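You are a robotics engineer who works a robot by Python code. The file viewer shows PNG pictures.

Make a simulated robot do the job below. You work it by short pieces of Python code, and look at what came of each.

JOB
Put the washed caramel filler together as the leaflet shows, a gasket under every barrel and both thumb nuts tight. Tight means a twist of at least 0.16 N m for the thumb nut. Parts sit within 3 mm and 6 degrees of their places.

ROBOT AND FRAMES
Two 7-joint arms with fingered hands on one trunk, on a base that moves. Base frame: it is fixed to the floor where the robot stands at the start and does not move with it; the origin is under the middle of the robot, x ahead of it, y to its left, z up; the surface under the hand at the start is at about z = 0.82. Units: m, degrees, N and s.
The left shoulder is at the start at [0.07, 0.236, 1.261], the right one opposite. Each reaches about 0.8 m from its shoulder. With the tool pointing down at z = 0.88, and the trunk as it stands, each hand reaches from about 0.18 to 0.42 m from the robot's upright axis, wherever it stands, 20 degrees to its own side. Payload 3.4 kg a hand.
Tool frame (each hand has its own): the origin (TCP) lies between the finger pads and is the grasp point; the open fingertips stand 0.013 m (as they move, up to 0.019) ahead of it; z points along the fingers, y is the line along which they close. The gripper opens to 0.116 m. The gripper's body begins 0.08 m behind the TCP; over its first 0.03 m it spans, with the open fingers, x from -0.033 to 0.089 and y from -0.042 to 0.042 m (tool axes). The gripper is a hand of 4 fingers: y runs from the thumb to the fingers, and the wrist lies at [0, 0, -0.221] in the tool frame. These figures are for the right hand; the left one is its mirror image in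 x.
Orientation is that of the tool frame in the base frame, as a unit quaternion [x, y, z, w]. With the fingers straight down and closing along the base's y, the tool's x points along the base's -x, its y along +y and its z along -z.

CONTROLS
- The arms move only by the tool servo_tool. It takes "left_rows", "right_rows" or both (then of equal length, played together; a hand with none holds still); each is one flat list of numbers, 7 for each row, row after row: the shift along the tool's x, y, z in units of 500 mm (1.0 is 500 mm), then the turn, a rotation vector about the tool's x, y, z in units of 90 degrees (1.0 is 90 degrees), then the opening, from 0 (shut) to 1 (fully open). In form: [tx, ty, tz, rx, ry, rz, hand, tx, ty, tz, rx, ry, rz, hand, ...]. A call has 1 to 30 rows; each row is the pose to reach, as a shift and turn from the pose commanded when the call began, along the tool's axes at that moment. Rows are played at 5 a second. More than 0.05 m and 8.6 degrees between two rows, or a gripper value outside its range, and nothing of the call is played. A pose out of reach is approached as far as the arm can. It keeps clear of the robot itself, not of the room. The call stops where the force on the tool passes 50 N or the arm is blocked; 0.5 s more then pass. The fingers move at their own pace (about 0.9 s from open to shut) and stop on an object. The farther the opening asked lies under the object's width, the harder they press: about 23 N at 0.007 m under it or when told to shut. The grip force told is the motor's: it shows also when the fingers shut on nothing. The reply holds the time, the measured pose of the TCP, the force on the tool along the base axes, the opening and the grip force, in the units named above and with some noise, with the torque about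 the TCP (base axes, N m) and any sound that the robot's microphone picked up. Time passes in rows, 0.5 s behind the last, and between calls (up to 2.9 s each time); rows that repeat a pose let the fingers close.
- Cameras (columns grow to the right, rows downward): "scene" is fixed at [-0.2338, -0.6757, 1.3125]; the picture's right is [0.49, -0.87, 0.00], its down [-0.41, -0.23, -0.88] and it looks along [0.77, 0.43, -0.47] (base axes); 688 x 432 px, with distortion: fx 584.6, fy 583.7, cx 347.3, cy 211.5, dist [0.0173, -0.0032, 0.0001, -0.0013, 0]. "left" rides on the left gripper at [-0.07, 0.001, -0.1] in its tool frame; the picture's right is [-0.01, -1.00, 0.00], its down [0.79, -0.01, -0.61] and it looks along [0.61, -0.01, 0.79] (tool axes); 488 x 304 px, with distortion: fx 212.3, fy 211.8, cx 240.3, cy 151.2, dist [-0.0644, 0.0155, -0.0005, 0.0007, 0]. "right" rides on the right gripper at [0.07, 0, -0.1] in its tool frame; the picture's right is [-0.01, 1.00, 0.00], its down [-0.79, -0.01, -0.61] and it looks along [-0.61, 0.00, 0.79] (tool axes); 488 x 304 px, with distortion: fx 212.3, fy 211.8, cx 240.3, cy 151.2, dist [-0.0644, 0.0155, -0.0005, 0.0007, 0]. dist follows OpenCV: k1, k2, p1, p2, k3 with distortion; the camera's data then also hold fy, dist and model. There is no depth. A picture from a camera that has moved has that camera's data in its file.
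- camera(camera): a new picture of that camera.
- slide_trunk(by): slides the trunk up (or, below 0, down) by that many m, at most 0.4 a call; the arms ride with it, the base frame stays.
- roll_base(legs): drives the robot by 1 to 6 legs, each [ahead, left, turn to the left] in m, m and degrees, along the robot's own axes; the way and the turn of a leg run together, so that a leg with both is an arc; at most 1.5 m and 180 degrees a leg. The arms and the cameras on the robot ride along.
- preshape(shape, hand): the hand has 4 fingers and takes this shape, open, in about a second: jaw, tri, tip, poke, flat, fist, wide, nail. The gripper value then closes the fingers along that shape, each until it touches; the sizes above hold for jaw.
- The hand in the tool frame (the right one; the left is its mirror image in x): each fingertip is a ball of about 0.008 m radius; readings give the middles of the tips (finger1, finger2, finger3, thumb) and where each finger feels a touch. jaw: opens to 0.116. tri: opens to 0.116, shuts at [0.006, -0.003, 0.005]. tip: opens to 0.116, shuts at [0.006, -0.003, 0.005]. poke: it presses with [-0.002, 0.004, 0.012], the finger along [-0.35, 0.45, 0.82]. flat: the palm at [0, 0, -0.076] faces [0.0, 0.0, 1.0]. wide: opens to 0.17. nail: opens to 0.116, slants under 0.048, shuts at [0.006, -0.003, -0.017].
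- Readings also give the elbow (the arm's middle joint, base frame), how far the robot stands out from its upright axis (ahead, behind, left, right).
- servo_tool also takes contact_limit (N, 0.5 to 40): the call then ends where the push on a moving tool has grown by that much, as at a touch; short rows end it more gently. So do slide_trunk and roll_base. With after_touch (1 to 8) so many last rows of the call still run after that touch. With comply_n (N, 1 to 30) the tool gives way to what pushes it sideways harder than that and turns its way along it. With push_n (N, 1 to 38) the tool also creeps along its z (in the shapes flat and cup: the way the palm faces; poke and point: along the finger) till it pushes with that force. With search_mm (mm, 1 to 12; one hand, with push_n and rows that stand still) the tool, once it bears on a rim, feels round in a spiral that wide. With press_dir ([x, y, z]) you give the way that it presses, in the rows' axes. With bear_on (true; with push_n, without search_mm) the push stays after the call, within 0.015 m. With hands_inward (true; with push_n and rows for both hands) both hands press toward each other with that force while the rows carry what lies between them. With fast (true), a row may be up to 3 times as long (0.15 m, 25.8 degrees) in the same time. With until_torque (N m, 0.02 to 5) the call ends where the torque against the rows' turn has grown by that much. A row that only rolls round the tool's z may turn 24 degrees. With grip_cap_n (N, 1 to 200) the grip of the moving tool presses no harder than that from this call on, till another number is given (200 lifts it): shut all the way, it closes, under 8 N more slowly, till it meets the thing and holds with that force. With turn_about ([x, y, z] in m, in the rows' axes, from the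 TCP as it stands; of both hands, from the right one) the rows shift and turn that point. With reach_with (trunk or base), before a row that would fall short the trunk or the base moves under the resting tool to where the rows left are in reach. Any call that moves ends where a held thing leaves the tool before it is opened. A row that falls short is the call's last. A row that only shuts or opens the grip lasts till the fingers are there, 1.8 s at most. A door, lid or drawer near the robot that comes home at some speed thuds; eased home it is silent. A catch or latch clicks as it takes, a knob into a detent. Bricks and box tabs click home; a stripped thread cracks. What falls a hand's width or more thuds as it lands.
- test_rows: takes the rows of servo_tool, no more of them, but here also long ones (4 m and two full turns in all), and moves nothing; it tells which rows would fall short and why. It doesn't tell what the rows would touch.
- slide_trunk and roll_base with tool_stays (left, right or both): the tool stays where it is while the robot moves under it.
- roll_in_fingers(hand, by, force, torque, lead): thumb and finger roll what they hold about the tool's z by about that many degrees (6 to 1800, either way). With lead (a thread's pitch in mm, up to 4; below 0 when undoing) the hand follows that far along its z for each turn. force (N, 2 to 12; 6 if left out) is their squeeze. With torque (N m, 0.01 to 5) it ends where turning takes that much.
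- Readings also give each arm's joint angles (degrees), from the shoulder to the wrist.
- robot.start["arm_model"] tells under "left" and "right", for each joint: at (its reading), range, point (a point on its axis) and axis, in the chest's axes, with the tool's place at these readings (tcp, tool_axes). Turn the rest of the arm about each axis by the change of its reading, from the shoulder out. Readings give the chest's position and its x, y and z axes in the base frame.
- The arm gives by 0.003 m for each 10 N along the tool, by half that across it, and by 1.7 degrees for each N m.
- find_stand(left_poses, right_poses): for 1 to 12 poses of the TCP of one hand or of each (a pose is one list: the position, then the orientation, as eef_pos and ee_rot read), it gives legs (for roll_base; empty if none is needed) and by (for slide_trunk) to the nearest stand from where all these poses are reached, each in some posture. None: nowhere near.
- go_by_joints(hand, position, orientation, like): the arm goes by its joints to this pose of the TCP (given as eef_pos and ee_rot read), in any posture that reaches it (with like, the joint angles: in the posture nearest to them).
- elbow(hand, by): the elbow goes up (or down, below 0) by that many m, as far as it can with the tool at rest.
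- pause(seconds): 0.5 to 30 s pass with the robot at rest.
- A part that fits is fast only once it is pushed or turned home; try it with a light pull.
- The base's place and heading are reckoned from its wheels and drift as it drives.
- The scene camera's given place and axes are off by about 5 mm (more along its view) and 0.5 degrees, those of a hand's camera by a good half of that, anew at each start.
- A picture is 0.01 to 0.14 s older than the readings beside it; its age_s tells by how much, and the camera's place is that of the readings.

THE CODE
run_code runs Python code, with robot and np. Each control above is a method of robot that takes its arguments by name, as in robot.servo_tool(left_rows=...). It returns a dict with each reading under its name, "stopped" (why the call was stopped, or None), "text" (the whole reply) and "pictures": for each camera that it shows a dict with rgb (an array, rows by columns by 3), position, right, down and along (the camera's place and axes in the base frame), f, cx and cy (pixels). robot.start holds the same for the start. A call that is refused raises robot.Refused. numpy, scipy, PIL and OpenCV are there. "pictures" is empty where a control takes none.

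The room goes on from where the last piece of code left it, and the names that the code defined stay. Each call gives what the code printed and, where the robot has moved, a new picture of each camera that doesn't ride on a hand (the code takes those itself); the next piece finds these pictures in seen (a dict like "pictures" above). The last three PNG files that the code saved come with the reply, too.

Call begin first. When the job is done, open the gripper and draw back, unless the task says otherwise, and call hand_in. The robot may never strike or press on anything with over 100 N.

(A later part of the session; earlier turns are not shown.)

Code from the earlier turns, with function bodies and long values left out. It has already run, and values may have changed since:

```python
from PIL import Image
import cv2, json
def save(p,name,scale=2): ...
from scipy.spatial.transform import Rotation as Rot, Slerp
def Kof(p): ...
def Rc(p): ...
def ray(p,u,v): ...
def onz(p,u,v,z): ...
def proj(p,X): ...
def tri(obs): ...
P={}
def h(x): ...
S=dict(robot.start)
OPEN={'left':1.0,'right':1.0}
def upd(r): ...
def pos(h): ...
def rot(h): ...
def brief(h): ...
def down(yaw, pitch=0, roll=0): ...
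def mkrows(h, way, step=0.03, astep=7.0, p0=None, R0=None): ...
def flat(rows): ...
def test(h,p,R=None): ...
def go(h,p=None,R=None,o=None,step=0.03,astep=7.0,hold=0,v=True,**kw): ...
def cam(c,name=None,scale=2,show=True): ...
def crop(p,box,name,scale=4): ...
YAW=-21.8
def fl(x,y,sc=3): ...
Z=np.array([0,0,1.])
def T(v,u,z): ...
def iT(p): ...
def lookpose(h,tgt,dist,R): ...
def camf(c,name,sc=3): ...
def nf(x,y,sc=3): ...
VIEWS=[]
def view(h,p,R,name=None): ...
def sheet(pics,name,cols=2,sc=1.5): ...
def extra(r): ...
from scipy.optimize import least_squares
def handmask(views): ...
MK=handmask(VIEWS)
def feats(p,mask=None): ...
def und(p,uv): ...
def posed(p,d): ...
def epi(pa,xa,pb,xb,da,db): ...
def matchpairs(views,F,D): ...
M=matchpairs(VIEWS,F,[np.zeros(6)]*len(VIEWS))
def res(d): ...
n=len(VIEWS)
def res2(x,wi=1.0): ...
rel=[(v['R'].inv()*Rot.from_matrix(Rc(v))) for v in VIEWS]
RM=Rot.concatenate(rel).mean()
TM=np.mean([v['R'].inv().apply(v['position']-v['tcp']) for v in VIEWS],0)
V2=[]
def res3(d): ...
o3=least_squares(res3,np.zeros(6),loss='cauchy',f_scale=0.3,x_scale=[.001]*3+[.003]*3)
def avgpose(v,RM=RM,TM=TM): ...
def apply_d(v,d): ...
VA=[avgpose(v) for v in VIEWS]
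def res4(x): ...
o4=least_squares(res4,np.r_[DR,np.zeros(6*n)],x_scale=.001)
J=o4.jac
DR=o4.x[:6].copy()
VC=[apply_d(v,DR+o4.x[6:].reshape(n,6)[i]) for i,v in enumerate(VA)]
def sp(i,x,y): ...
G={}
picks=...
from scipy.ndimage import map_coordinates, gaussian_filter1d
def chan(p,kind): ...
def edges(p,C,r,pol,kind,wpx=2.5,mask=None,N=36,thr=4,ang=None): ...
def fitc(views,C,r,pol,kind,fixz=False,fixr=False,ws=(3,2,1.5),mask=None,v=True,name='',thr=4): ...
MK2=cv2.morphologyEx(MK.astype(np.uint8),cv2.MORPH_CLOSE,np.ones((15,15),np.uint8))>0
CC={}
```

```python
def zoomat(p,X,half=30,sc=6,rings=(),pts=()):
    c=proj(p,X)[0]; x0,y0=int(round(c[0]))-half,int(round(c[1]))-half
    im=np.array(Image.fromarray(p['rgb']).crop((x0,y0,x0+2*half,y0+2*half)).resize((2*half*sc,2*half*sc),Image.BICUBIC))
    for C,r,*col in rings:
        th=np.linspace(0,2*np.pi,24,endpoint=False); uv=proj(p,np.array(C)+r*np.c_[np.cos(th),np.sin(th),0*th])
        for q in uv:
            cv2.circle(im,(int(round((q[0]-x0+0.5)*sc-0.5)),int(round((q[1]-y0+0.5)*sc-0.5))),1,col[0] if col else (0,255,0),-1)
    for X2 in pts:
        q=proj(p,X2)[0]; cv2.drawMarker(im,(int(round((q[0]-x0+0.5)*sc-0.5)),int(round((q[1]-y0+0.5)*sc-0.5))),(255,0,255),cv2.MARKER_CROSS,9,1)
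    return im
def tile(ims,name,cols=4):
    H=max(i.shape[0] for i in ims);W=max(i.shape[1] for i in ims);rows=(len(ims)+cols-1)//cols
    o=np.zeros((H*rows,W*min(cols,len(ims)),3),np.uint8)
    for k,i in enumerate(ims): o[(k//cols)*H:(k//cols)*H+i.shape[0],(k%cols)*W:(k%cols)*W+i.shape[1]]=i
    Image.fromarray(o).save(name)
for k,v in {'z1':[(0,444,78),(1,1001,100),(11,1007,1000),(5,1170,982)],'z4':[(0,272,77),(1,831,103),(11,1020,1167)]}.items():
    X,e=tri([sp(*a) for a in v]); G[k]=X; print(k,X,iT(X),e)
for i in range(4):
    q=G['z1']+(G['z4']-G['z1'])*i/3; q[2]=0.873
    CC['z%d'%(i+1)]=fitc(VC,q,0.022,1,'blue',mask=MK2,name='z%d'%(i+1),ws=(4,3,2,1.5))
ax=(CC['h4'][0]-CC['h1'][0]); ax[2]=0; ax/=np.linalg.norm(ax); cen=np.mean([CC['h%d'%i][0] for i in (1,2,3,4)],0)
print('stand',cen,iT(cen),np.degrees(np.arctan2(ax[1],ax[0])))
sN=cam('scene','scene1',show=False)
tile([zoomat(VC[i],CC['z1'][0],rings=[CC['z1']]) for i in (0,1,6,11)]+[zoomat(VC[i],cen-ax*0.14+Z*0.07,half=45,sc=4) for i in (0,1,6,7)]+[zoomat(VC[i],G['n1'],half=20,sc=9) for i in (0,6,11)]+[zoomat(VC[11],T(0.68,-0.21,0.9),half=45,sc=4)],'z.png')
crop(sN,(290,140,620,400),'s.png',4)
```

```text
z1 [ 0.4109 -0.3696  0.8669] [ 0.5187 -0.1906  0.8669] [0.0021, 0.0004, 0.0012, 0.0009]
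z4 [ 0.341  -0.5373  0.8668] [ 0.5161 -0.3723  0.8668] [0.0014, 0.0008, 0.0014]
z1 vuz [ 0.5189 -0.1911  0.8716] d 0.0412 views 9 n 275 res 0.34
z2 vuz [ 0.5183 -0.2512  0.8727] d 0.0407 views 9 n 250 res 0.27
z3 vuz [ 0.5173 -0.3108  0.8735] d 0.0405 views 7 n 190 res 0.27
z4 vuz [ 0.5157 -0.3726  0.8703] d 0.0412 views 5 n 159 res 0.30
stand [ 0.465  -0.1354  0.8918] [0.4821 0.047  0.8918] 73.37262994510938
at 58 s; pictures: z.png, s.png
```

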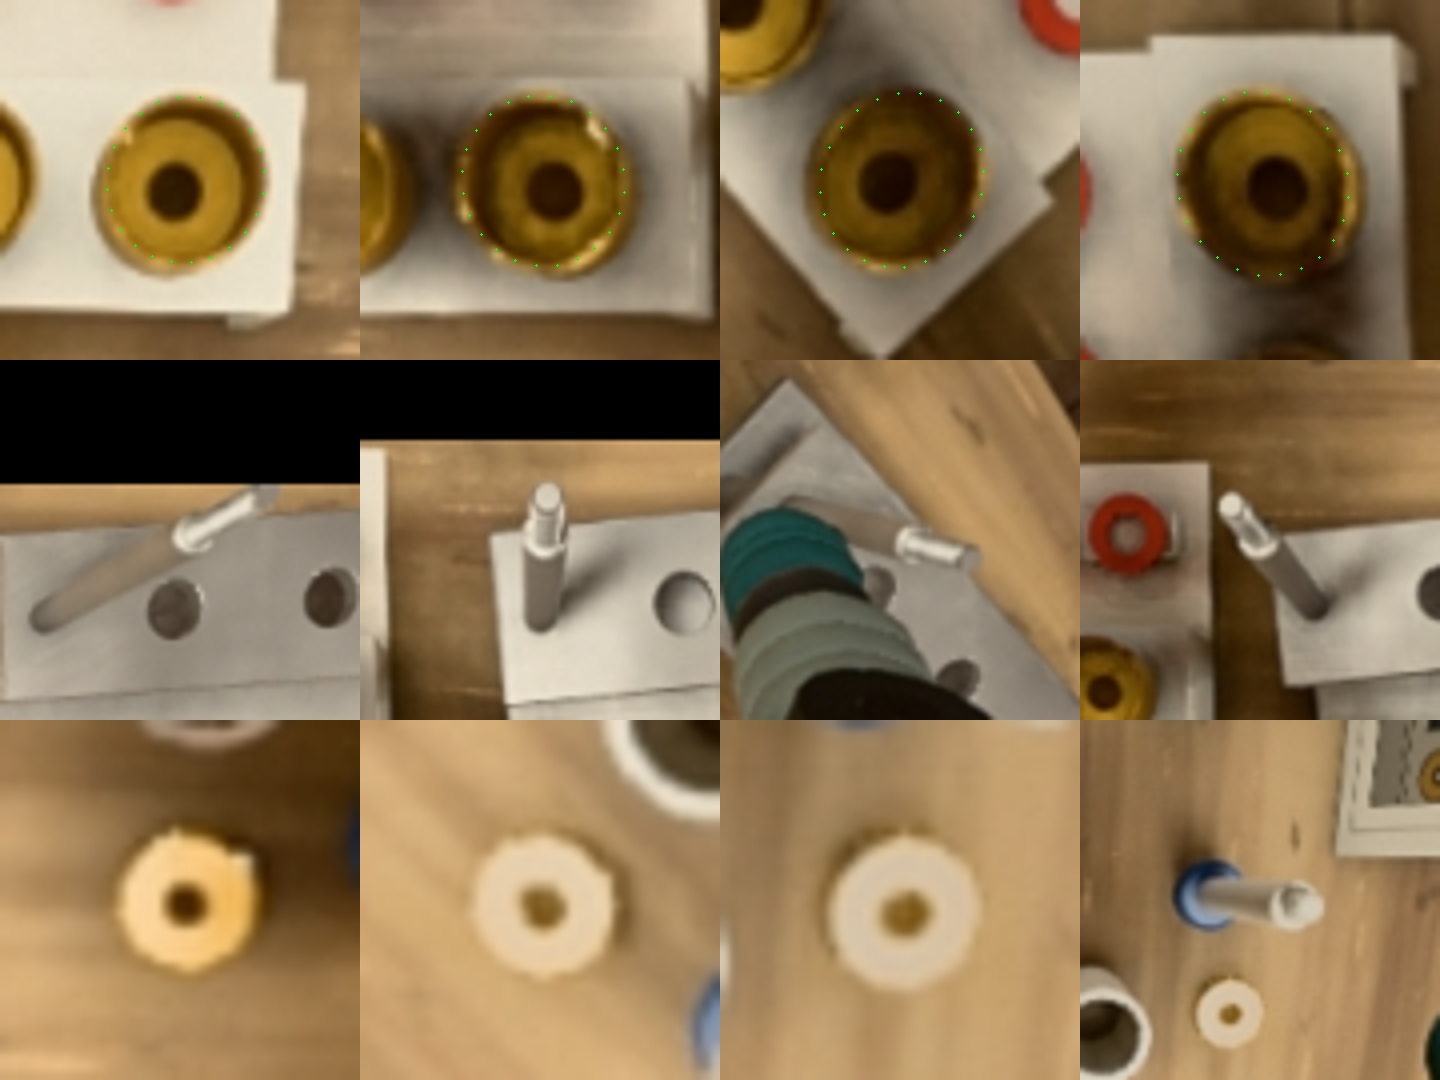

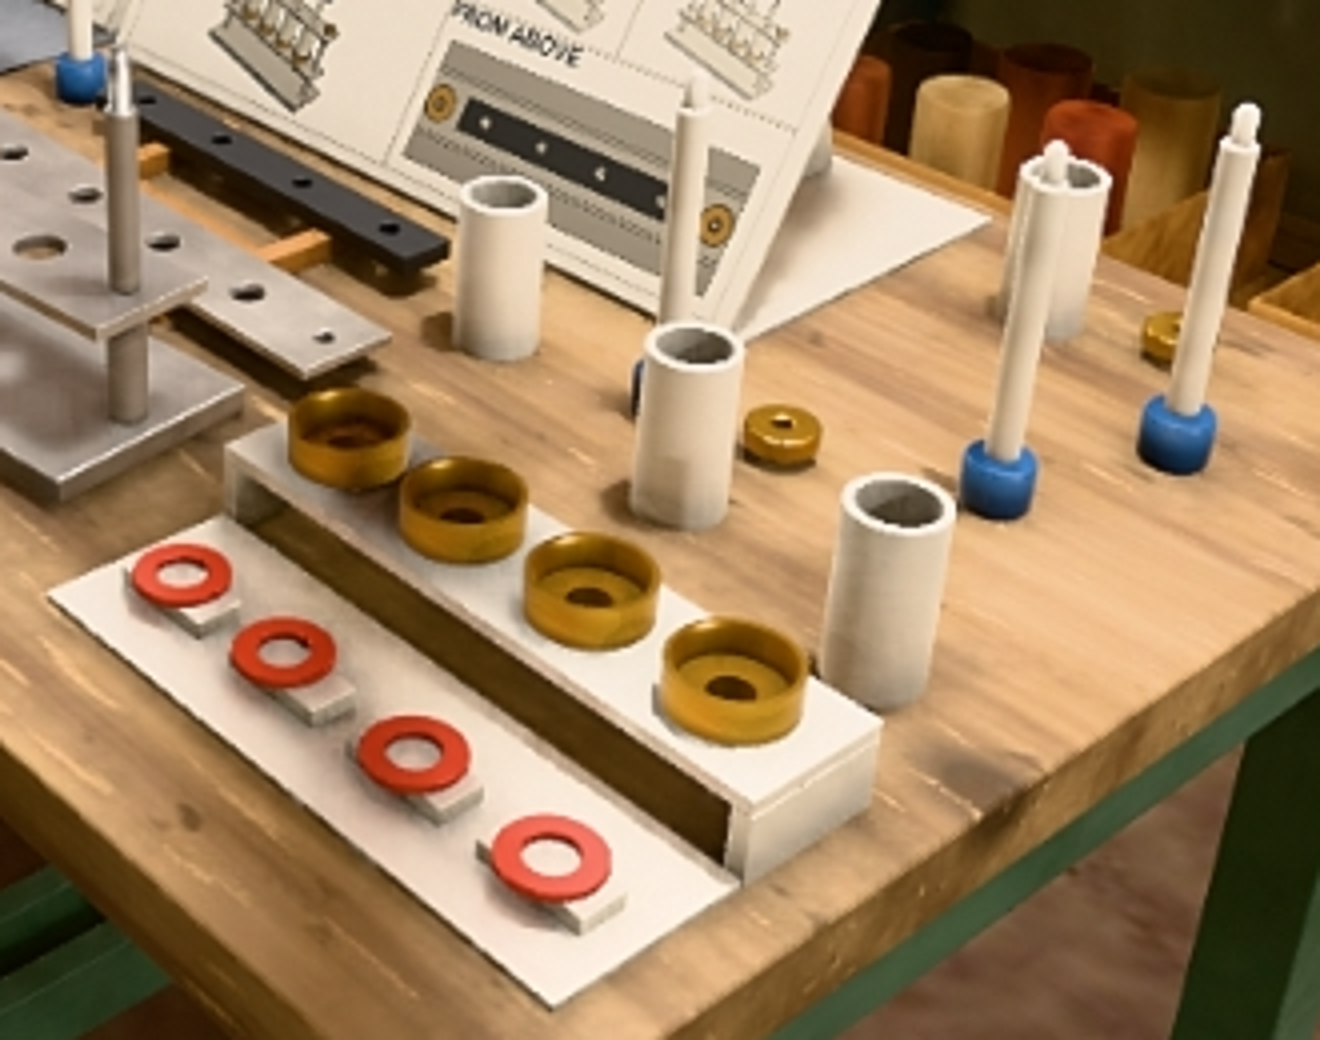

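```python
def sc4(x,y): return (290+(x-1.5)/4,140+(y-1.5)/4)
ref={'g1':(182,573),'g2':(284,650),'g3':(414,752),'g4':(551,855),'bA':(502,193),'bB':(693,344),'bC':(898,501),'h1':(40,246),'tp0':(323,336),'tp1':(248,292),'tp2':(164,241),'tp3':(86,194),'tp4':(12,152),'pb0':(389,228),'pb1':(302,182),'pb2':(221,139)}
X=np.array([CC[k][0] for k in ref]);uv=np.array([sc4(*v) for v in ref.values()])
def rs(d): return np.r_[(proj(apply_d(sN,d),X)-uv).ravel()/0.3,d/np.array([.008]*3+[.01]*3)]
o=least_squares(rs,np.zeros(6),x_scale=.001);DS=o.x;print(DS*1000,np.abs(rs(DS)[:-6]).mean()*.3)
SC=apply_d(sN,DS)
def zon(p,u,v,xy):
    o,d=ray(p,u,v); l=((np.array(xy[:2])-o[:2])@d[:2])/(d[:2]@d[:2]); q=o+l*d; return round(q[2],4),round(float(np.linalg.norm(q[:2]-xy[:2])),4)
for i in range(4):
    k='z%d'%(i+1)
    CC['zb%d'%(i+1)]=fitc(VC,CC[k][0]*[1,1,0]+[0,0,.86],0.007,1,'gray',mask=MK2,name='bore'+k,thr=3)
print('rim z4',zon(SC,*sc4(735,655),CC['zb4'][0]),'floor',zon(SC,*sc4(731,688),CC['zb4'][0]))
print('rim z3',zon(SC,*sc4(593,566),CC['zb3'][0]),'floor',zon(SC,*sc4(590,596),CC['zb3'][0]))
print('rim z1',zon(SC,*sc4(349,416),CC['zb1'][0]))
PR=cen-ax*0.14;PL=cen+ax*0.14
print('post top',zon(SC,*sc4(118,52),PR),'shoulder',zon(SC,*sc4(121,113),PR),'plate',zon(SC,*sc4(124,286),PR),'base',zon(SC,*sc4(128,415),PR))
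CC['n1']=fitc(VC,G['n1'],0.0035,1,'gray',mask=MK2,name='n1 hole'); fitc(VC,CC['n1'][0],0.012,-1,'gray',mask=MK2,name='n1 outer',thr=2)
print('nut top',zon(SC,*sc4(783,424),CC['n1'][0]))
for k,(a,b) in {'p1':((694,72),[(0,446,246),(11,1195,1024),(6,323,214),(5,988,930)]),'p2':((1058,146),[(0,302,300),(10,0,0)][:1]+[(6,172,146)]),'p3':((1247,108),[(0,281,377),(6,97,199)])}.items():
    Xp,e=tri([(SC,*sc4(*a))]+[sp(*q) for q in b]);G[k]=Xp;print(k,iT(Xp),e)
Xp,e=tri([sp(3,1083,818),sp(8,561,602),sp(1,1443,282)]);G['p4']=Xp;print('p4',iT(Xp),e)
Xp,e=tri([sp(0,337,357),(SC,*sc4(1176,326))]);G['n2']=Xp;print('n2',iT(Xp),e)
print('p3 shoulder',zon(SC,*sc4(1241,148),G['p3']),'head top',zon(SC,*sc4(1181,408),G['p3']),'bottom',zon(SC,*sc4(1174,457),G['p3']))
```

```text
[ 4.7353  0.4658 -3.343  -7.6823 -0.4751  6.1518] 0.1492021113703661
borez1 vuz [ 0.5194 -0.1915  0.86  ] d 0.0152 views 9 n 324 res 0.10
borez2 vuz [ 0.5184 -0.2514  0.8601] d 0.0151 views 9 n 309 res 0.10
borez3 vuz [ 0.5175 -0.3112  0.8602] d 0.0153 views 6 n 216 res 0.10
borez4 vuz [ 0.5164 -0.3713  0.8597] d 0.0153 views 5 n 180 res 0.11
rim z4 (np.float64(0.8733), 0.0002) floor (np.float64(0.8607), 0.0002)
rim z3 (np.float64(0.8732), 0.0005) floor (np.float64(0.8613), 0.0004)
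rim z1 (np.float64(0.8727), 0.0002)
post top (np.float64(0.9886), 0.0) shoulder (np.float64(0.9647), 0.0004) plate (np.float64(0.8932), 0.0005) base (np.float64(0.8361), 0.0005)
n1 hole vuz [ 0.6866 -0.2572  0.8347] d 0.0086 views 9 n 276 res 0.15
n1 outer vuz [ 0.6867 -0.257   0.8338] d 0.0277 views 9 n 219 res 0.20
nut top (np.float64(0.8342), 0.0003)
p1 [ 0.6729 -0.2084  0.9704] [0.0007, 0.0014, 0.0004, 0.0014, 0.0007]
p2 [ 0.7191 -0.3308  0.9687] [0.0015, 0.0019, 0.0028]
p3 [ 0.8011 -0.3549  0.968 ] [0.0006, 0.001, 0.0005]
p4 [0.681  0.196  0.9683] [0.0017, 0.0017, 0.0008]
n2 [ 0.8707 -0.3129  0.8353] [0.0001, 0.0001]
p3 shoulder (np.float64(0.9528), 0.0015) head top (np.float64(0.8427), 0.0006) bottom (np.float64(0.8207), 0.002)
at 58 s; pictures: none, as the robot has not moved
```

```python
go('right',T(0.58,-0.16,1.10),down(YAW+5,0))
pics=[]
for shp in ['jaw','tri','tip','nail']:
    r=upd(robot.preshape(shape=shp,hand='right')); OPEN['right']=1.0
    for o in [0.6,0.45,0.3,0.2,0.1]:
        go('right',o=o,hold=2,v=False)
        print(shp,o,S['right_grip_width'],np.round(np.array(S['right_fingertips'])*1000,1).tolist())
        if o==0.3: pics.append(cam('right',show=False))
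sheet(pics,'v.png')
```

```text
right t 60.1 p [ 0.4792 -0.3643  1.1026] yaw -16.8 z [-0.0003 -0.002  -1.    ] F [-0.1, 0.0, 0.4] M [0.03, 0.02, -0.01] w 0.116 ff 0.0 stop None
jaw 0.6 0.07 [[19.1, 42.4, 5.0], [-19.5, 42.0, 5.3], [-19.2, -41.6, 4.9], [19.0, -42.9, 5.3]]
jaw 0.45 0.0512 [[18.8, 33.1, 4.4], [-19.3, 32.8, 4.2], [-19.8, -34.1, 4.0], [19.5, -34.7, 3.3]]
jaw 0.3 0.0338 [[19.0, 25.1, 5.1], [-18.9, 24.6, 3.9], [-18.9, -25.1, 5.1], [19.3, -25.4, 5.0]]
jaw 0.2 0.0231 [[18.8, 19.2, 5.2], [-18.7, 19.1, 3.9], [-18.5, -18.9, 4.6], [18.4, -19.0, 5.2]]
jaw 0.1 0.0112 [[19.2, 14.4, 4.9], [-19.0, 13.7, 3.6], [-19.1, -13.7, 5.6], [18.8, -13.1, 5.0]]
tri 0.6 0.0683 [[18.5, 42.7, 4.1], [-19.7, 41.8, 5.2], [-19.3, -42.2, 5.0], [19.4, -42.2, 5.1]]
tri 0.45 0.0522 [[19.2, 34.7, 5.0], [-18.4, 34.2, 3.7], [-18.6, -34.4, 4.6], [18.4, -33.7, 3.2]]
tri 0.3 0.0329 [[19.1, 24.9, 6.1], [-19.1, 25.1, 4.6], [-19.1, -25.1, 4.6], [18.6, -24.9, 5.2]]
tri 0.2 0.0218 [[19.4, 18.2, 3.5], [-18.9, 17.6, 3.7], [-19.0, -18.0, 4.1], [19.3, -19.6, 4.9]]
tri 0.1 0.0115 [[19.4, 12.6, 3.9], [-18.1, 12.6, 4.1], [-18.5, -12.4, 3.1], [19.1, -13.0, 4.4]]
tip 0.6 0.0701 [[18.2, 43.5, 5.4], [-18.8, 42.5, 4.9], [-18.8, -42.5, 6.0], [18.9, -43.2, 5.1]]
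tip 0.45 0.0509 [[20.0, 33.9, 4.9], [-19.1, 33.0, 4.6], [-19.2, -34.4, 4.3], [18.8, -33.9, 4.5]]
tip 0.3 0.0333 [[19.1, 25.4, 5.3], [-19.2, 24.1, 4.7], [-18.5, -25.5, 5.2], [19.0, -25.4, 5.0]]
tip 0.2 0.0227 [[19.2, 18.8, 5.3], [-19.3, 19.3, 4.0], [-19.8, -19.2, 5.3], [18.9, -18.7, 4.9]]
tip 0.1 0.0117 [[19.0, 14.8, 5.9], [-19.1, 14.1, 4.1], [-19.1, -14.7, 6.1], [17.9, -14.0, 5.4]]
nail 0.6 0.0699 [[19.1, 41.4, 3.7], [-19.1, 42.0, 3.5], [-19.0, -42.4, 2.3], [18.7, -42.3, 3.4]]
nail 0.45 0.0522 [[18.5, 31.5, -11.5], [-18.7, 32.5, -11.2], [-19.2, -32.6, -11.7], [19.0, -31.8, -10.7]]
nail 0.3 0.0342 [[19.0, 25.2, -17.2], [-19.3, 25.5, -17.6], [-18.4, -24.9, -17.4], [18.9, -25.1, -17.8]]
nail 0.2 0.0228 [[18.7, 19.4, -17.3], [-19.4, 18.8, -16.4], [-19.2, -19.3, -17.4], [19.2, -19.4, -16.4]]
nail 0.1 0.0123 [[18.6, 13.4, -18.7], [-18.5, 13.4, -16.8], [-18.4, -14.9, -17.8], [19.0, -13.7, -16.8]]
at 91 s; pictures: scene, v.png
```

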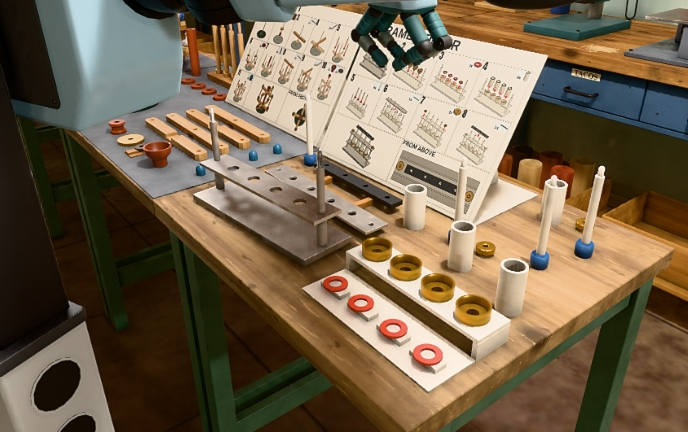

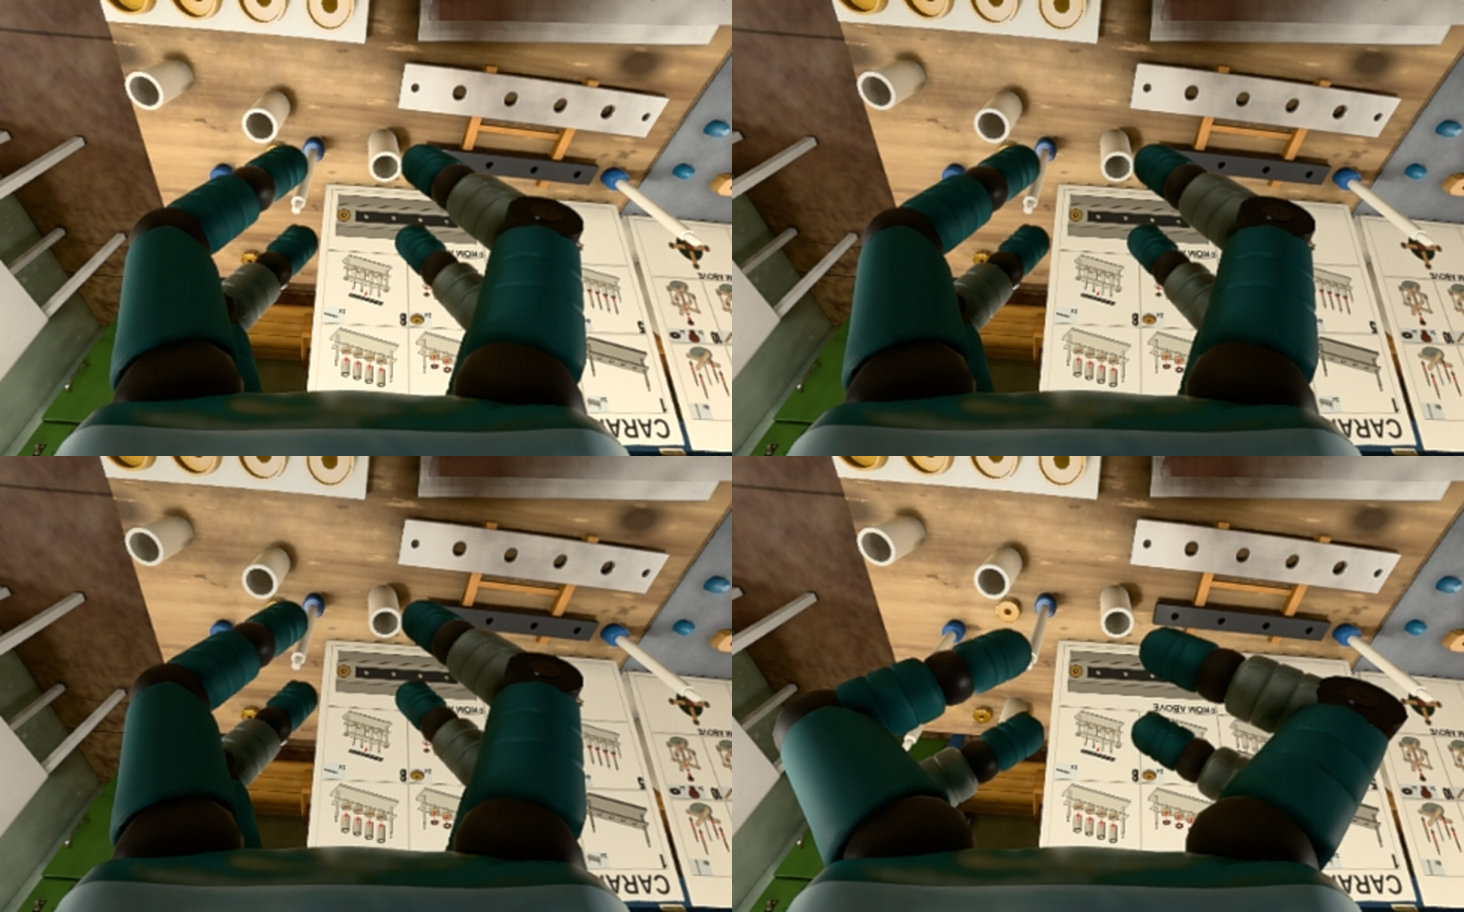

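```python
import time
r=upd(robot.preshape(shape='jaw',hand='right')); OPEN['right']=1.0
MOUNT={'right':(TM.copy(),RM,DR.copy())}
def cam2tcp(h,o,Rm):
    tm,rm,d=MOUNT[h]
    Rn=Rm@Rot.from_rotvec(d[3:]).as_matrix().T; on=o-Rn@d[:3]
    Rt=Rot.from_matrix(Rn)*rm.inv(); return on-Rt.apply(tm),Rt
def tcp2cam(h,p,R):
    tm,rm,d=MOUNT[h]; Rn=(R*rm).as_matrix(); return p+R.apply(tm)+Rn@d[:3],Rn@Rot.from_rotvec(d[3:]).as_matrix()
def setpose(p,o,Rm):
    w=dict(p); w['position']=o; w['right'],w['down'],w['along']=Rm.T; return w
def shot(h):
    v=cam(h,show=False); v['tcp']=pos(h).copy(); v['R']=rot(h); tm,rm,d=MOUNT[h]
    return apply_d(avgpose(v,rm,tm),d)
LM={}
for i in (1,2,3,4):
    LM['h%d'%i]=(CC['h%d'%i][0],CC['h%d'%i][1],1,'gray'); LM['g%d'%i]=(CC['g%d'%i][0],0.01735,-1,'red'); LM['gi%d'%i]=(CC['g%d'%i][0],0.00875,1,'red')
    LM['zb%d'%i]=(CC['zb%d'%i][0],0.0076,1,'gray'); LM['pb%d'%(i-1)]=(*CC['pb%d'%(i-1)],1,'gray')
for k in 'ABC': LM['b'+k]=(*CC['b'+k],1,'gray')
for i in range(6): LM['tp%d'%i]=(*CC['tp%d'%i],1,'gray')
def fingermask(p):
    a=cv2.GaussianBlur(p['rgb'].astype(np.float32),(0,0),1.0)
    k=((a[...,1]-a[...,0])>1.5)&(a[...,1]>a[...,2]*0.75)
    k=cv2.morphologyEx(k.astype(np.uint8),cv2.MORPH_OPEN,np.ones((3,3),np.uint8))
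    return cv2.dilate(k,np.ones((9,9),np.uint8))==0
def localize(p,keys=None,v=True,ws=(3.5,2,1.5),sig=(.001,.002)):
    d=np.zeros(6); mask=fingermask(p)
    for w in ws:
        q=apply_d(p,d); E=[]
        for k in (keys or LM):
            if k not in LM: continue
            C,r,pol,kind=LM[k]
            e=edges(q,C,r,pol,kind,w,mask,thr=3)
            if len(e)>=16: E.append((k,C,r,und(p,e)))
        if not E:
            if v: print('  no landmarks')
            return p
        Cs=np.vstack([np.tile(C,(len(x),1)) for k,C,r,x in E]);rs_=np.concatenate([[r]*len(x) for k,C,r,x in E]);xs=np.vstack([x for k,C,r,x in E])
        def raw(d):
            o,R=posed(p,d);D=xs@R.T;l=(Cs[:,2]-o[2])/D[:,2];Q=o+D*l[:,None]
            return (np.linalg.norm(Q[:,:2]-Cs[:,:2],axis=1)-rs_)/l*p['f']
        def rs(d):
            e=raw(d); e=np.sign(e)*np.sqrt(np.log1p((e/0.35)**2))*0.5
            return np.r_[e,d/np.array([sig[0]]*3+[sig[1]]*3)]
        d=least_squares(rs,d,x_scale=.001).x
    if v: print('  loc',[k for k,*_ in E],'d',np.round(d*1000,1),'res %.2f'%np.median(abs(raw(d))))
    return apply_d(p,d)
EST={h:(pos(h),rot(h)) for h in('left','right')}
def look(h,keys=None,v=False):
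    p=localize(shot(h),keys,v); EST[h]=cam2tcp(h,p['position'],Rc(p)); p['tcp'],p['R']=EST[h]; return p
def mv(h,p=None,R=None,o=None,step=0.03,astep=7.0,hold=0,v=False,way=None,**kw):
    way=way or [(p,R,o)]
    p0,R0=EST[h]
    rows,oc=mkrows(h,way,step,astep,p0,R0); rows+=[rows[-1]]*hold
    pb,Rb=np.zeros(3),Rot.identity(); far=False
    while rows:
        part,rows=rows[:30],rows[30:]
        out=[]
        for q in part:
            pi=np.array(q[:3])*0.5;Ri=Rot.from_rotvec(np.array(q[3:6])*np.pi/2)
            out.append(list(Rb.inv().apply(pi-pb)/0.5)+list((Rb.inv()*Ri).as_rotvec()/(np.pi/2))+[q[6]])
        pb,Rb=pi,Ri
        r=upd(robot.servo_tool(**{h+'_rows':flat(out)},**kw)); OPEN[h]=oc; extra(r)
        bad=bool(r['stopped']) or 'out of reach' in r['text']
        if bad: break
    pe,Re=p0+R0.apply(pb),R0*Rb
    if bad or 'push_n' in kw or 'comply_n' in kw or np.linalg.norm(pe-pos(h))>0.004 or (Re.inv()*rot(h)).magnitude()>0.015: EST[h]=(pos(h),rot(h))
    else:
        g=0.5 if np.linalg.norm(pb)>0.08 or Rb.magnitude()>0.3 else 0.0
        EST[h]=(pe+g*(pos(h)-pe),Re*Rot.from_rotvec(g*(Re.inv()*rot(h)).as_rotvec()))
    if v: brief(h); print('   elbow',S[h+'_elbow'],'joints',S[h+'_joint angles'])
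    return r
def align(h,p,R,keys=None,n=3,tol=0.0004,v=True):
    for i in range(n+1):
        pic=look(h,keys,v=False); e=p-EST[h][0]; ea=np.degrees((EST[h][1].inv()*R).magnitude())
        if v: print('  align err mm',np.round(e*1000,2),'deg %.2f'%ea)
        if (np.linalg.norm(e[:2])<tol and abs(e[2])<2*tol and ea<0.4) or i==n: break
        mv(h,p,R,hold=1)
    return pic
def testp(h,way):
    rows,_=mkrows(h,[(p,R,None) for p,R in way],step=0.1,astep=20)
    r=robot.test_rows(**{h+'_rows':flat(rows)}); print(len(rows),r['text'].split('\n')[0])
YS=np.degrees(np.arctan2(ax[1],ax[0])); YR=67.3
H=[None]+[cen+ax*(i-2.5)*0.06 for i in (1,2,3,4)]
def at(p,z): return np.array([p[0],p[1],z])
for y in (YR,YR-180):
    for k in ('zb1','zb4','g1','g4'):
        print(y,k,end=' ');testp('right',[(at(CC[k][0],1.0),down(y)),(at(CC[k][0],0.87 if k[0]=='z' else 0.84),down(y))])
    for i in (1,4):
        print(y,'H',i,end=' ');testp('right',[(at(H[i],1.05),down(y+6)),(at(H[i],0.9),down(y+6))])
```

```text
67.3 zb1 7 right hand would fall short: row 4, 5, 6 (row 4: joint 4 at its end (1 is at the shoulder); short by 0.013 m and 8.0 degrees; another posture of the arm reaches the last pose; with reach_with the robot looks for a place from which the rows are in reach)
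67.3 zb4 7 every row is in reach
67.3 g1 7 right hand would fall short: row 2, 3, 4, 5, 6, 7 (row 2: joint 4 at its end (1 is at the shoulder); short by 0.013 m and 6.0 degrees; another posture of the arm reaches the last pose; with reach_with the robot looks for a place from which the rows are in reach)
67.3 g4 7 right hand would fall short: row 2, 3, 4, 5, 6, 7 (row 2: joint 4 at its end (1 is at the shoulder); short by 0.025 m and 7.0 degrees; another posture of the arm reaches the last pose; with reach_with the robot looks for a place from which the rows are in reach)
67.3 H 1 7 every row is in reach
67.3 H 4 7 every row is in reach
-112.7 zb1 7 right hand would fall short: row 4, 5, 6 (row 4: joint 4 at its end (1 is at the shoulder); short by 0.014 m and 9.0 degrees; another posture of the arm reaches the last pose; with reach_with the robot looks for a place from which the rows are in reach)
-112.7 zb4 7 every row is in reach
-112.7 g1 7 right hand would fall short: row 2, 3, 4, 5, 6, 7 (row 2: joint 4 at its end (1 is at the shoulder); short by 0.015 m and 7.0 degrees; another posture of the arm reaches the last pose; with reach_with the robot looks for a place from which the rows are in reach)
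-112.7 g4 7 right hand would fall short: row 2, 3, 4, 5, 6, 7 (row 2: joint 4 at its end (1 is at the shoulder); short by 0.027 m and 9.0 degrees; another posture of the arm reaches the last pose; with reach_with the robot looks for a place from which the rows are in reach)
-112.7 H 1 7 every row is in reach
-112.7 H 4 7 every row is in reach
at 92 s; pictures: scene
```

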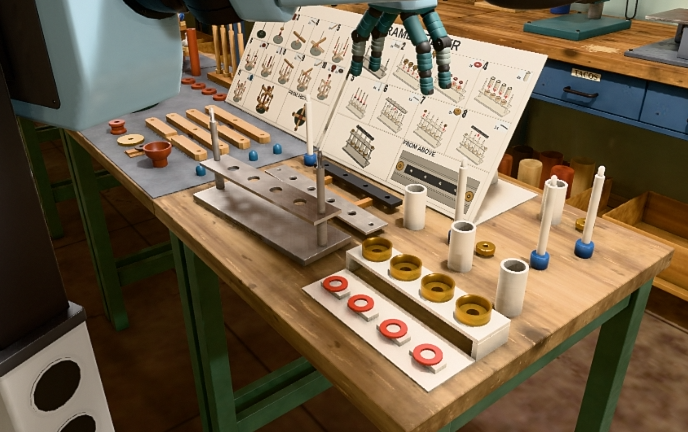

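```python
mv('right',T(0.66,-0.10,1.10),down(YAW+20,-10),o=1.0,v=True)
r=upd(robot.roll_base(legs=[[-0.121,0.048,0]]));extra(r);print(S['robot x, y, heading'])
upd(robot.pause(seconds=1))
EST={h:(pos(h),rot(h)) for h in('left','right')}
mv('right',T(0.55,-0.08,1.08),down(YAW,-20),hold=2,v=True)
p=shot('right');q=localize(p,ws=(6,4,2,1.5),sig=(.004,.008))
def overlay(p,name,keys=None,sc=3,rings=(),pts=()):
    im=np.array(Image.fromarray(p['rgb']).resize((p['rgb'].shape[1]*sc,p['rgb'].shape[0]*sc),Image.LANCZOS))
    th=np.linspace(0,2*np.pi,20,endpoint=False)
    for C,r in [LM[k][:2] for k in (LM if keys is None else keys)]+list(rings):
        cc=(C-p['position'])@Rc(p)
        if cc[2]<0.02 or abs(cc[0]/cc[2])>1.4 or abs(cc[1]/cc[2])>1: continue
        for w in proj(p,C+r*np.c_[np.cos(th),np.sin(th),0*th]): cv2.circle(im,(int(round((w[0]+.5)*sc-.5)),int(round((w[1]+.5)*sc-.5))),1,(0,255,0),-1)
    for X2 in pts:
        w=proj(p,X2)[0]; cv2.drawMarker(im,(int(round((w[0]+.5)*sc-.5)),int(round((w[1]+.5)*sc-.5))),(255,0,255),cv2.MARKER_CROSS,11,1)
    Image.fromarray(im).save(name)
overlay(q,'o.png')
```

```text
right t 93.0 p [ 0.5769 -0.3381  1.0995] yaw -1.5 z [-0.1772  0.0083 -0.9841] F [-0.5, 0.2, 0.0] M [0.0, 0.01, 0.01] w 0.1152 ff 0.1 stop None
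   elbow [0.3616, -0.5166, 1.3378] joints [120.8, 56.3, -118.6, 101.5, 112.7, -91.9, -48.2]
[0.022, -0.018, 0.1]
right t 97.3 p [ 0.481  -0.279   1.0803] yaw -21.6 z [-0.321   0.1252 -0.9388] F [0.0, 0.5, -0.6] M [0.01, 0.01, -0.03] w 0.1152 ff 0.0 stop None
   elbow [0.2759, -0.4461, 1.3259] joints [113.1, 48.7, -118.1, 85.8, 122.0, -93.3, -37.1]
  loc ['h1', 'g1', 'gi1', 'zb1', 'pb0', 'h2', 'g2', 'gi2', 'zb2', 'pb1', 'h3', 'g3', 'gi3', 'zb3', 'h4', 'g4', 'gi4', 'zb4', 'bA', 'bC', 'tp0', 'tp1', 'tp2', 'tp3'] d [-0.1 -3.3 -1.4  0.5 -0.8  1.5] res 0.10
at 97 s; pictures: scene, o.png
```

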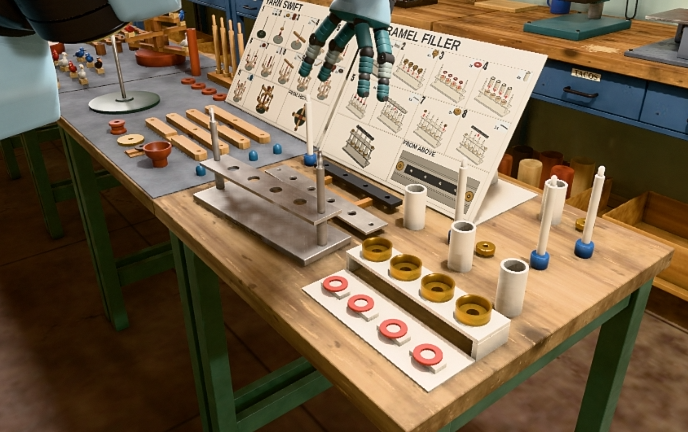

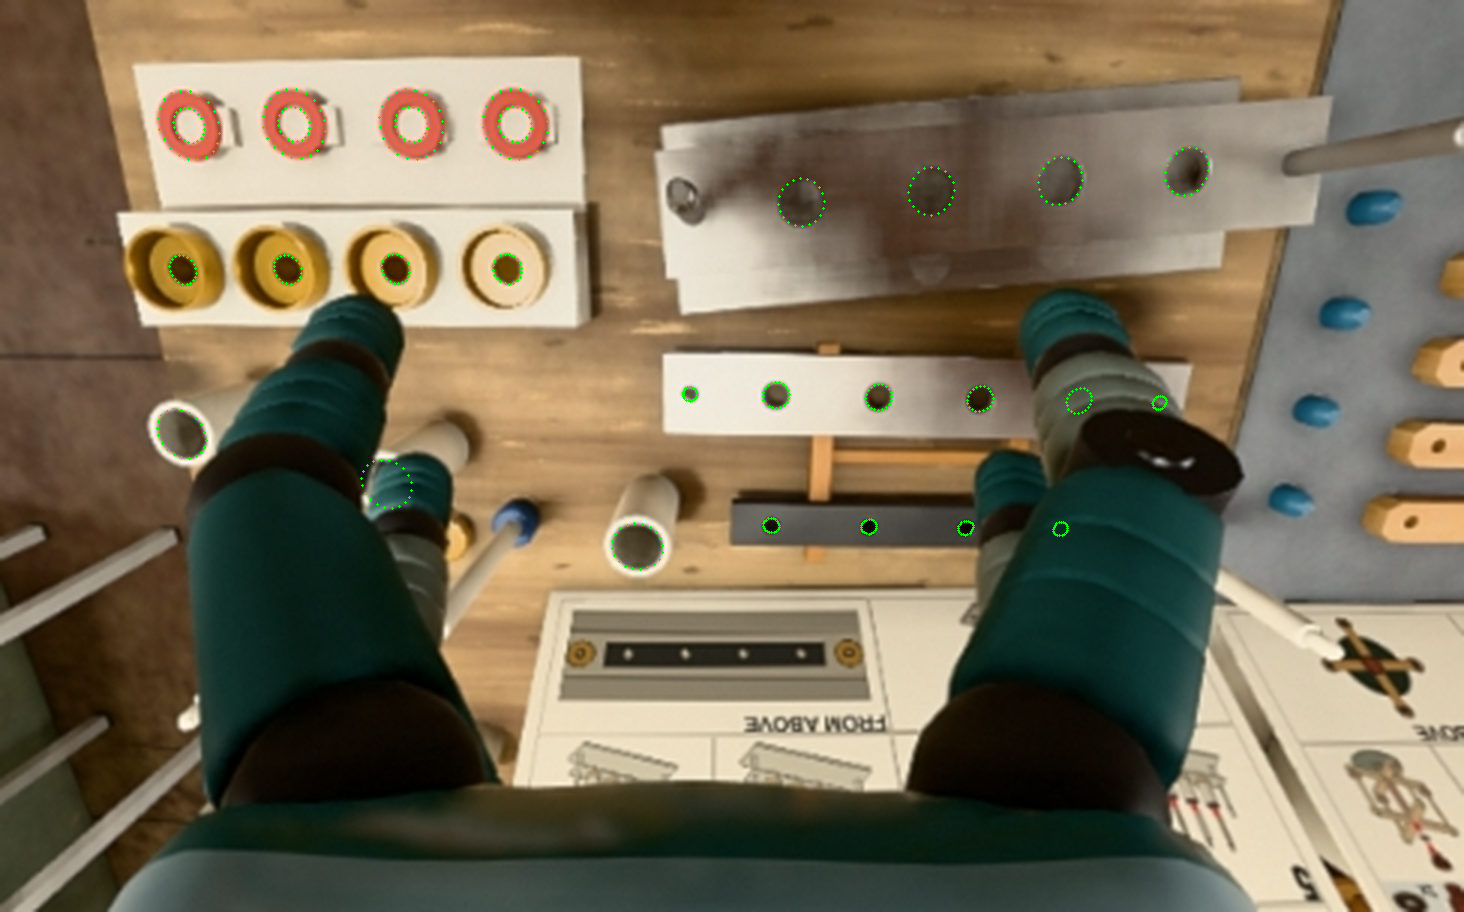

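```python
OFF={'t':np.zeros(3),'R':Rot.identity()}
def pos(h): return OFF['R'].apply(np.array(S[h+'_eef_pos'],float))+OFF['t']
def rot(h): return OFF['R']*Rot.from_quat(S[h+'_ee_rot'])
def cam(c,name=None,scale=2,show=True):
    p=robot.camera(camera=c)['pictures'][c]
    if c=='scene': p=apply_d(p,DS)
    else: p=setpose(p,OFF['R'].apply(p['position'])+OFF['t'],OFF['R'].as_matrix()@Rc(p))
    if name: P[name]=p
    if show: save(p,(name or c)+'.png',scale)
    return p
def rereg(h,poses,ws=(6,4,2,1.5)):
    A=[];B=[];Y=[]
    for p_,R_ in poses:
        if p_ is not None: mv(h,p_,R_,hold=2)
        p=shot(h);q=localize(p,ws=ws,sig=(.004,.004),v=False)
        a=cam2tcp(h,p['position'],Rc(p));b=cam2tcp(h,q['position'],Rc(q))
        A.append(a[0]);B.append(b[0]);Y.append((b[1]*a[1].inv()).as_rotvec()[2]);print('  reg',np.round((b[0]-a[0])*1000,1),np.round((b[1]*a[1].inv()).as_rotvec()*1000,1))
    dR=Rot.from_rotvec([0,0,np.mean(Y)]);t=np.mean(B,0)-dR.apply(np.mean(A,0));t[2]=0
    OFF['R']=dR*OFF['R'];OFF['t']=dR.apply(OFF['t'])+t
    for k in EST: EST[k]=(pos(k),rot(k))
    print('OFF',OFF['t'],OFF['R'].as_rotvec())
rereg('right',[(None,None),(T(0.55,-0.02,1.07),down(YAW-45,-10)),(T(0.53,-0.10,1.07),down(YR-180,-5)),(at(CC['zb1'][0],1.04),down(YR-180))])
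brief('right');print(S['right_joint angles'],S['right_elbow'])
for y in (YR-180,):
    for k in ('zb1','zb4','g1','g4'):
        print(y,k,end=' ');testp('right',[(at(CC[k][0],1.0),down(y)),(at(CC[k][0],0.87 if k[0]=='z' else 0.84),down(y))])
    for i in (1,4):
        print(y,'H',i,end=' ');testp('right',[(at(H[i],1.05),down(y+6)),(at(H[i],0.9),down(y+6))])
```

```text
reg [-3.5  1.1  0.3] [-0.1  0.4 -1.6]
  reg [-2.8  0.8 -0.4] [-1.2 -0.  -1.6]
  reg [-2.9  0.3 -0.5] [-2.1 -0.6  0. ]
  reg [-3.9  1.4 -1. ] [-0.4 -1.6 -0.2]
OFF [-0.003   0.0013  0.    ] [ 0.      0.     -0.0009]
right t 102.8 p [ 0.411  -0.3712  1.0391] yaw -112.5 z [ 0.0011 -0.0017 -1.    ] F [0.5, 0.4, 0.3] M [-0.04, 0.05, 0.01] w 0.1152 ff 0.1 stop None
[123.2, 82.9, -125.0, 119.7, 92.2, -86.2, 58.0] [0.1487, -0.5236, 1.2794]
-112.7 zb1 3 every row is in reach
-112.7 zb4 4 every row is in reach
-112.7 g1 3 every row is in reach
-112.7 g4 4 every row is in reach
-112.7 H 1 4 every row is in reach
-112.7 H 4 6 every row is in reach
at 103 s; pictures: scene
```

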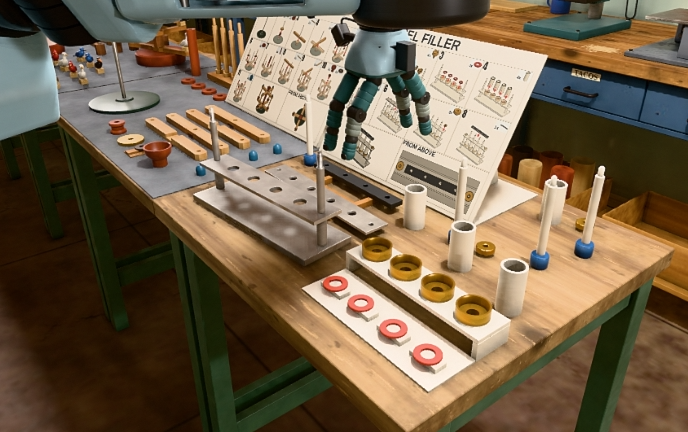

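```python
h_='right'
Rn=down(YR-180); c=CC['zb3'][0]
mv(h_,at(c,1.0),Rn,o=0.5)
mv(h_,at(c,0.92),Rn,hold=1)
pic=align(h_,at(c,0.92),Rn)
mv(h_,at(c,0.8715),Rn,step=0.01,contact_limit=4,v=True)
pic=look(h_,v=True);print((EST[h_][0]-at(c,0.8715))*1000)
overlay(pic,'o.png')
```

```text
align err mm [ 0.91 -1.4  -1.79] deg 0.32
  align err mm [-0.41 -0.13  0.85] deg 0.15
  align err mm [ 0.04 -0.22  0.54] deg 0.19
right t 109.9 p [ 0.3656 -0.481   0.871 ] yaw -112.5 z [-0.0017 -0.0011 -1.    ] F [0.5, 0.1, 0.9] M [0.03, 0.01, -0.01] w 0.0577 ff 0.0 stop None
   elbow [0.1108, -0.531, 1.2473] joints [99.8, 91.3, -131.0, 105.4, 80.6, -60.1, 39.1]
  loc ['g2', 'gi2', 'zb2', 'gi3', 'gi4', 'zb4'] d [-0.5 -0.   0.6  0.  -0.5  0.3] res 0.27
[ 0.2325  0.004  -0.8903]
at 110 s; pictures: scene, o.png
```

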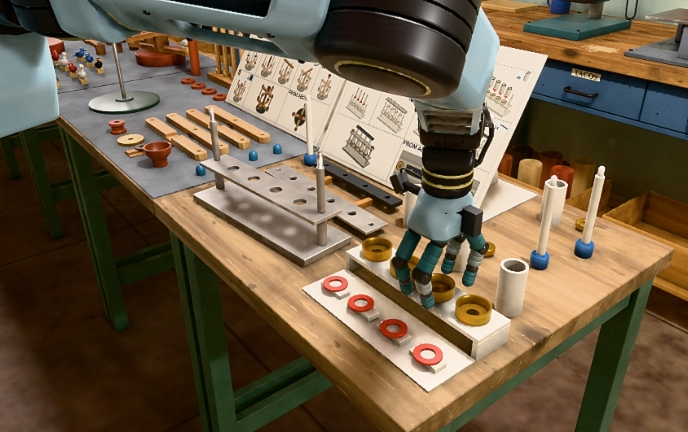

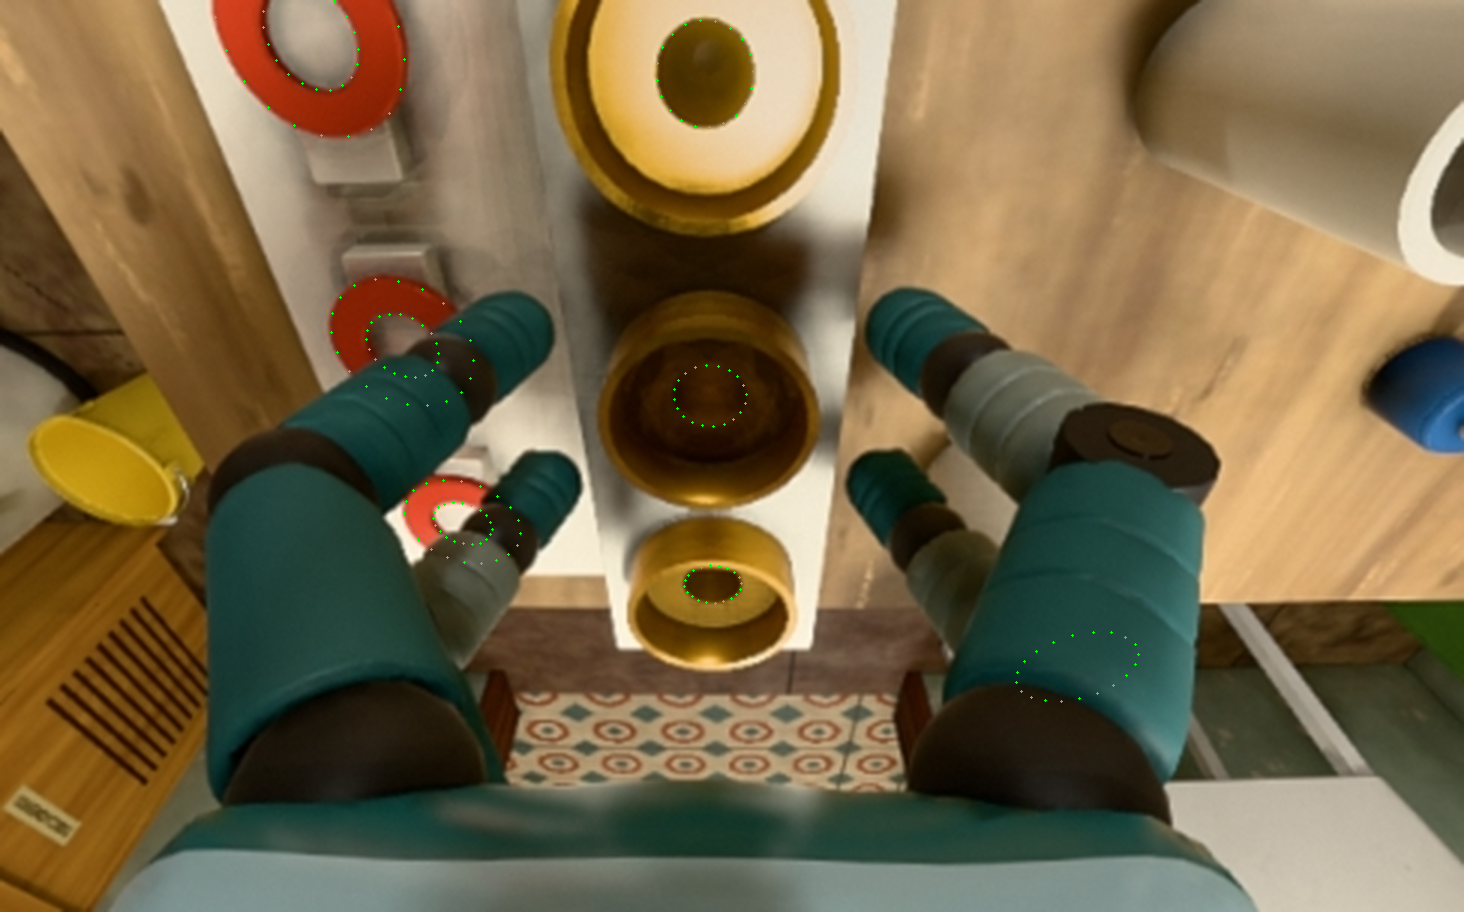

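```python
def tips(h): return EST[h][0]+EST[h][1].apply(np.array(S[h+'_fingertips']))
print((proj(pic,tips(h_))+.5)*3-.5)
def grip(h,o,cap=None,hold=3):
    kw={} if cap is None else {'grip_cap_n':cap}
    r=mv(h,o=o,hold=hold,**kw); print('  grip w',S[h+'_grip_width'],'ff',S[h+'_finger_force'],'F',S[h+'_contact_force'],'tips',np.round(np.array(S[h+'_fingertips'])*1000,1).tolist()); return r
grip(h_,0.0,12)
mv(h_,at(c,0.885),step=0.005,v=True)
mv(h_,at(c,0.94),step=0.015,hold=2,v=True)
LM.pop('zb3')
pic=look(h_,v=True)
overlay(pic,'o.png',pts=tips(h_),rings=[(EST[h_][0]+Z*0.0025,0.0215)])
crop(cam('scene',show=False),(330,130,570,330),'s.png',4)
```

```text
[[903.9927 320.6565]
 [877.3875 479.7563]
 [547.2738 480.5765]
 [509.9109 325.3622]]
  >> right_touch: [[0.0151, 0.0149, 0.0035], [-0.0152, 0.0152, 0.0043], [-0.0151, -0.0158, 0.0039], [0.0153, -0.0155, 0.0046]]
  grip w 0.0256 ff 11.3 F [0.4, -0.5, -0.2] tips [[19.2, 18.3, 3.6], [-19.1, 20.5, 4.7], [-18.7, -20.3, 4.3], [19.4, -17.9, 2.9]]
  >> right_touch: [[0.015, 0.0144, 0.0036], [-0.0149, 0.0158, 0.0043], [-0.0159, -0.0159, 0.0038], [0.0141, -0.0147, 0.0041]]
right t 113.0 p [ 0.3642 -0.483   0.8852] yaw -112.6 z [-0.0017 -0.0011 -1.    ] F [-0.4, 0.2, -1.3] M [0.0, -0.01, 0.0] w 0.0254 ff 12.1 stop None
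   elbow [0.0988, -0.5296, 1.2478] joints [100.8, 93.5, -128.9, 107.1, 80.3, -63.3, 38.5]
  >> right_touch: [[0.0149, 0.0141, 0.0035], [-0.0146, 0.0161, 0.0042], [-0.0145, -0.0155, 0.0044], [0.0148, -0.0145, 0.0036]]
right t 114.2 p [ 0.3649 -0.4814  0.9413] yaw -112.6 z [-0.0006 -0.0028 -1.    ] F [-0.8, -0.2, -0.5] M [0.02, 0.01, -0.05] w 0.0254 ff 11.6 stop None
   elbow [0.0759, -0.5299, 1.2455] joints [103.6, 99.0, -120.7, 112.2, 81.2, -74.7, 37.3]
  loc ['g2', 'gi2', 'zb2', 'g3', 'gi3', 'bB'] d [-0.6 -0.6  0.8 -0.   0.6 -1.1] res 0.12
at 114 s; pictures: scene, o.png, s.png
```

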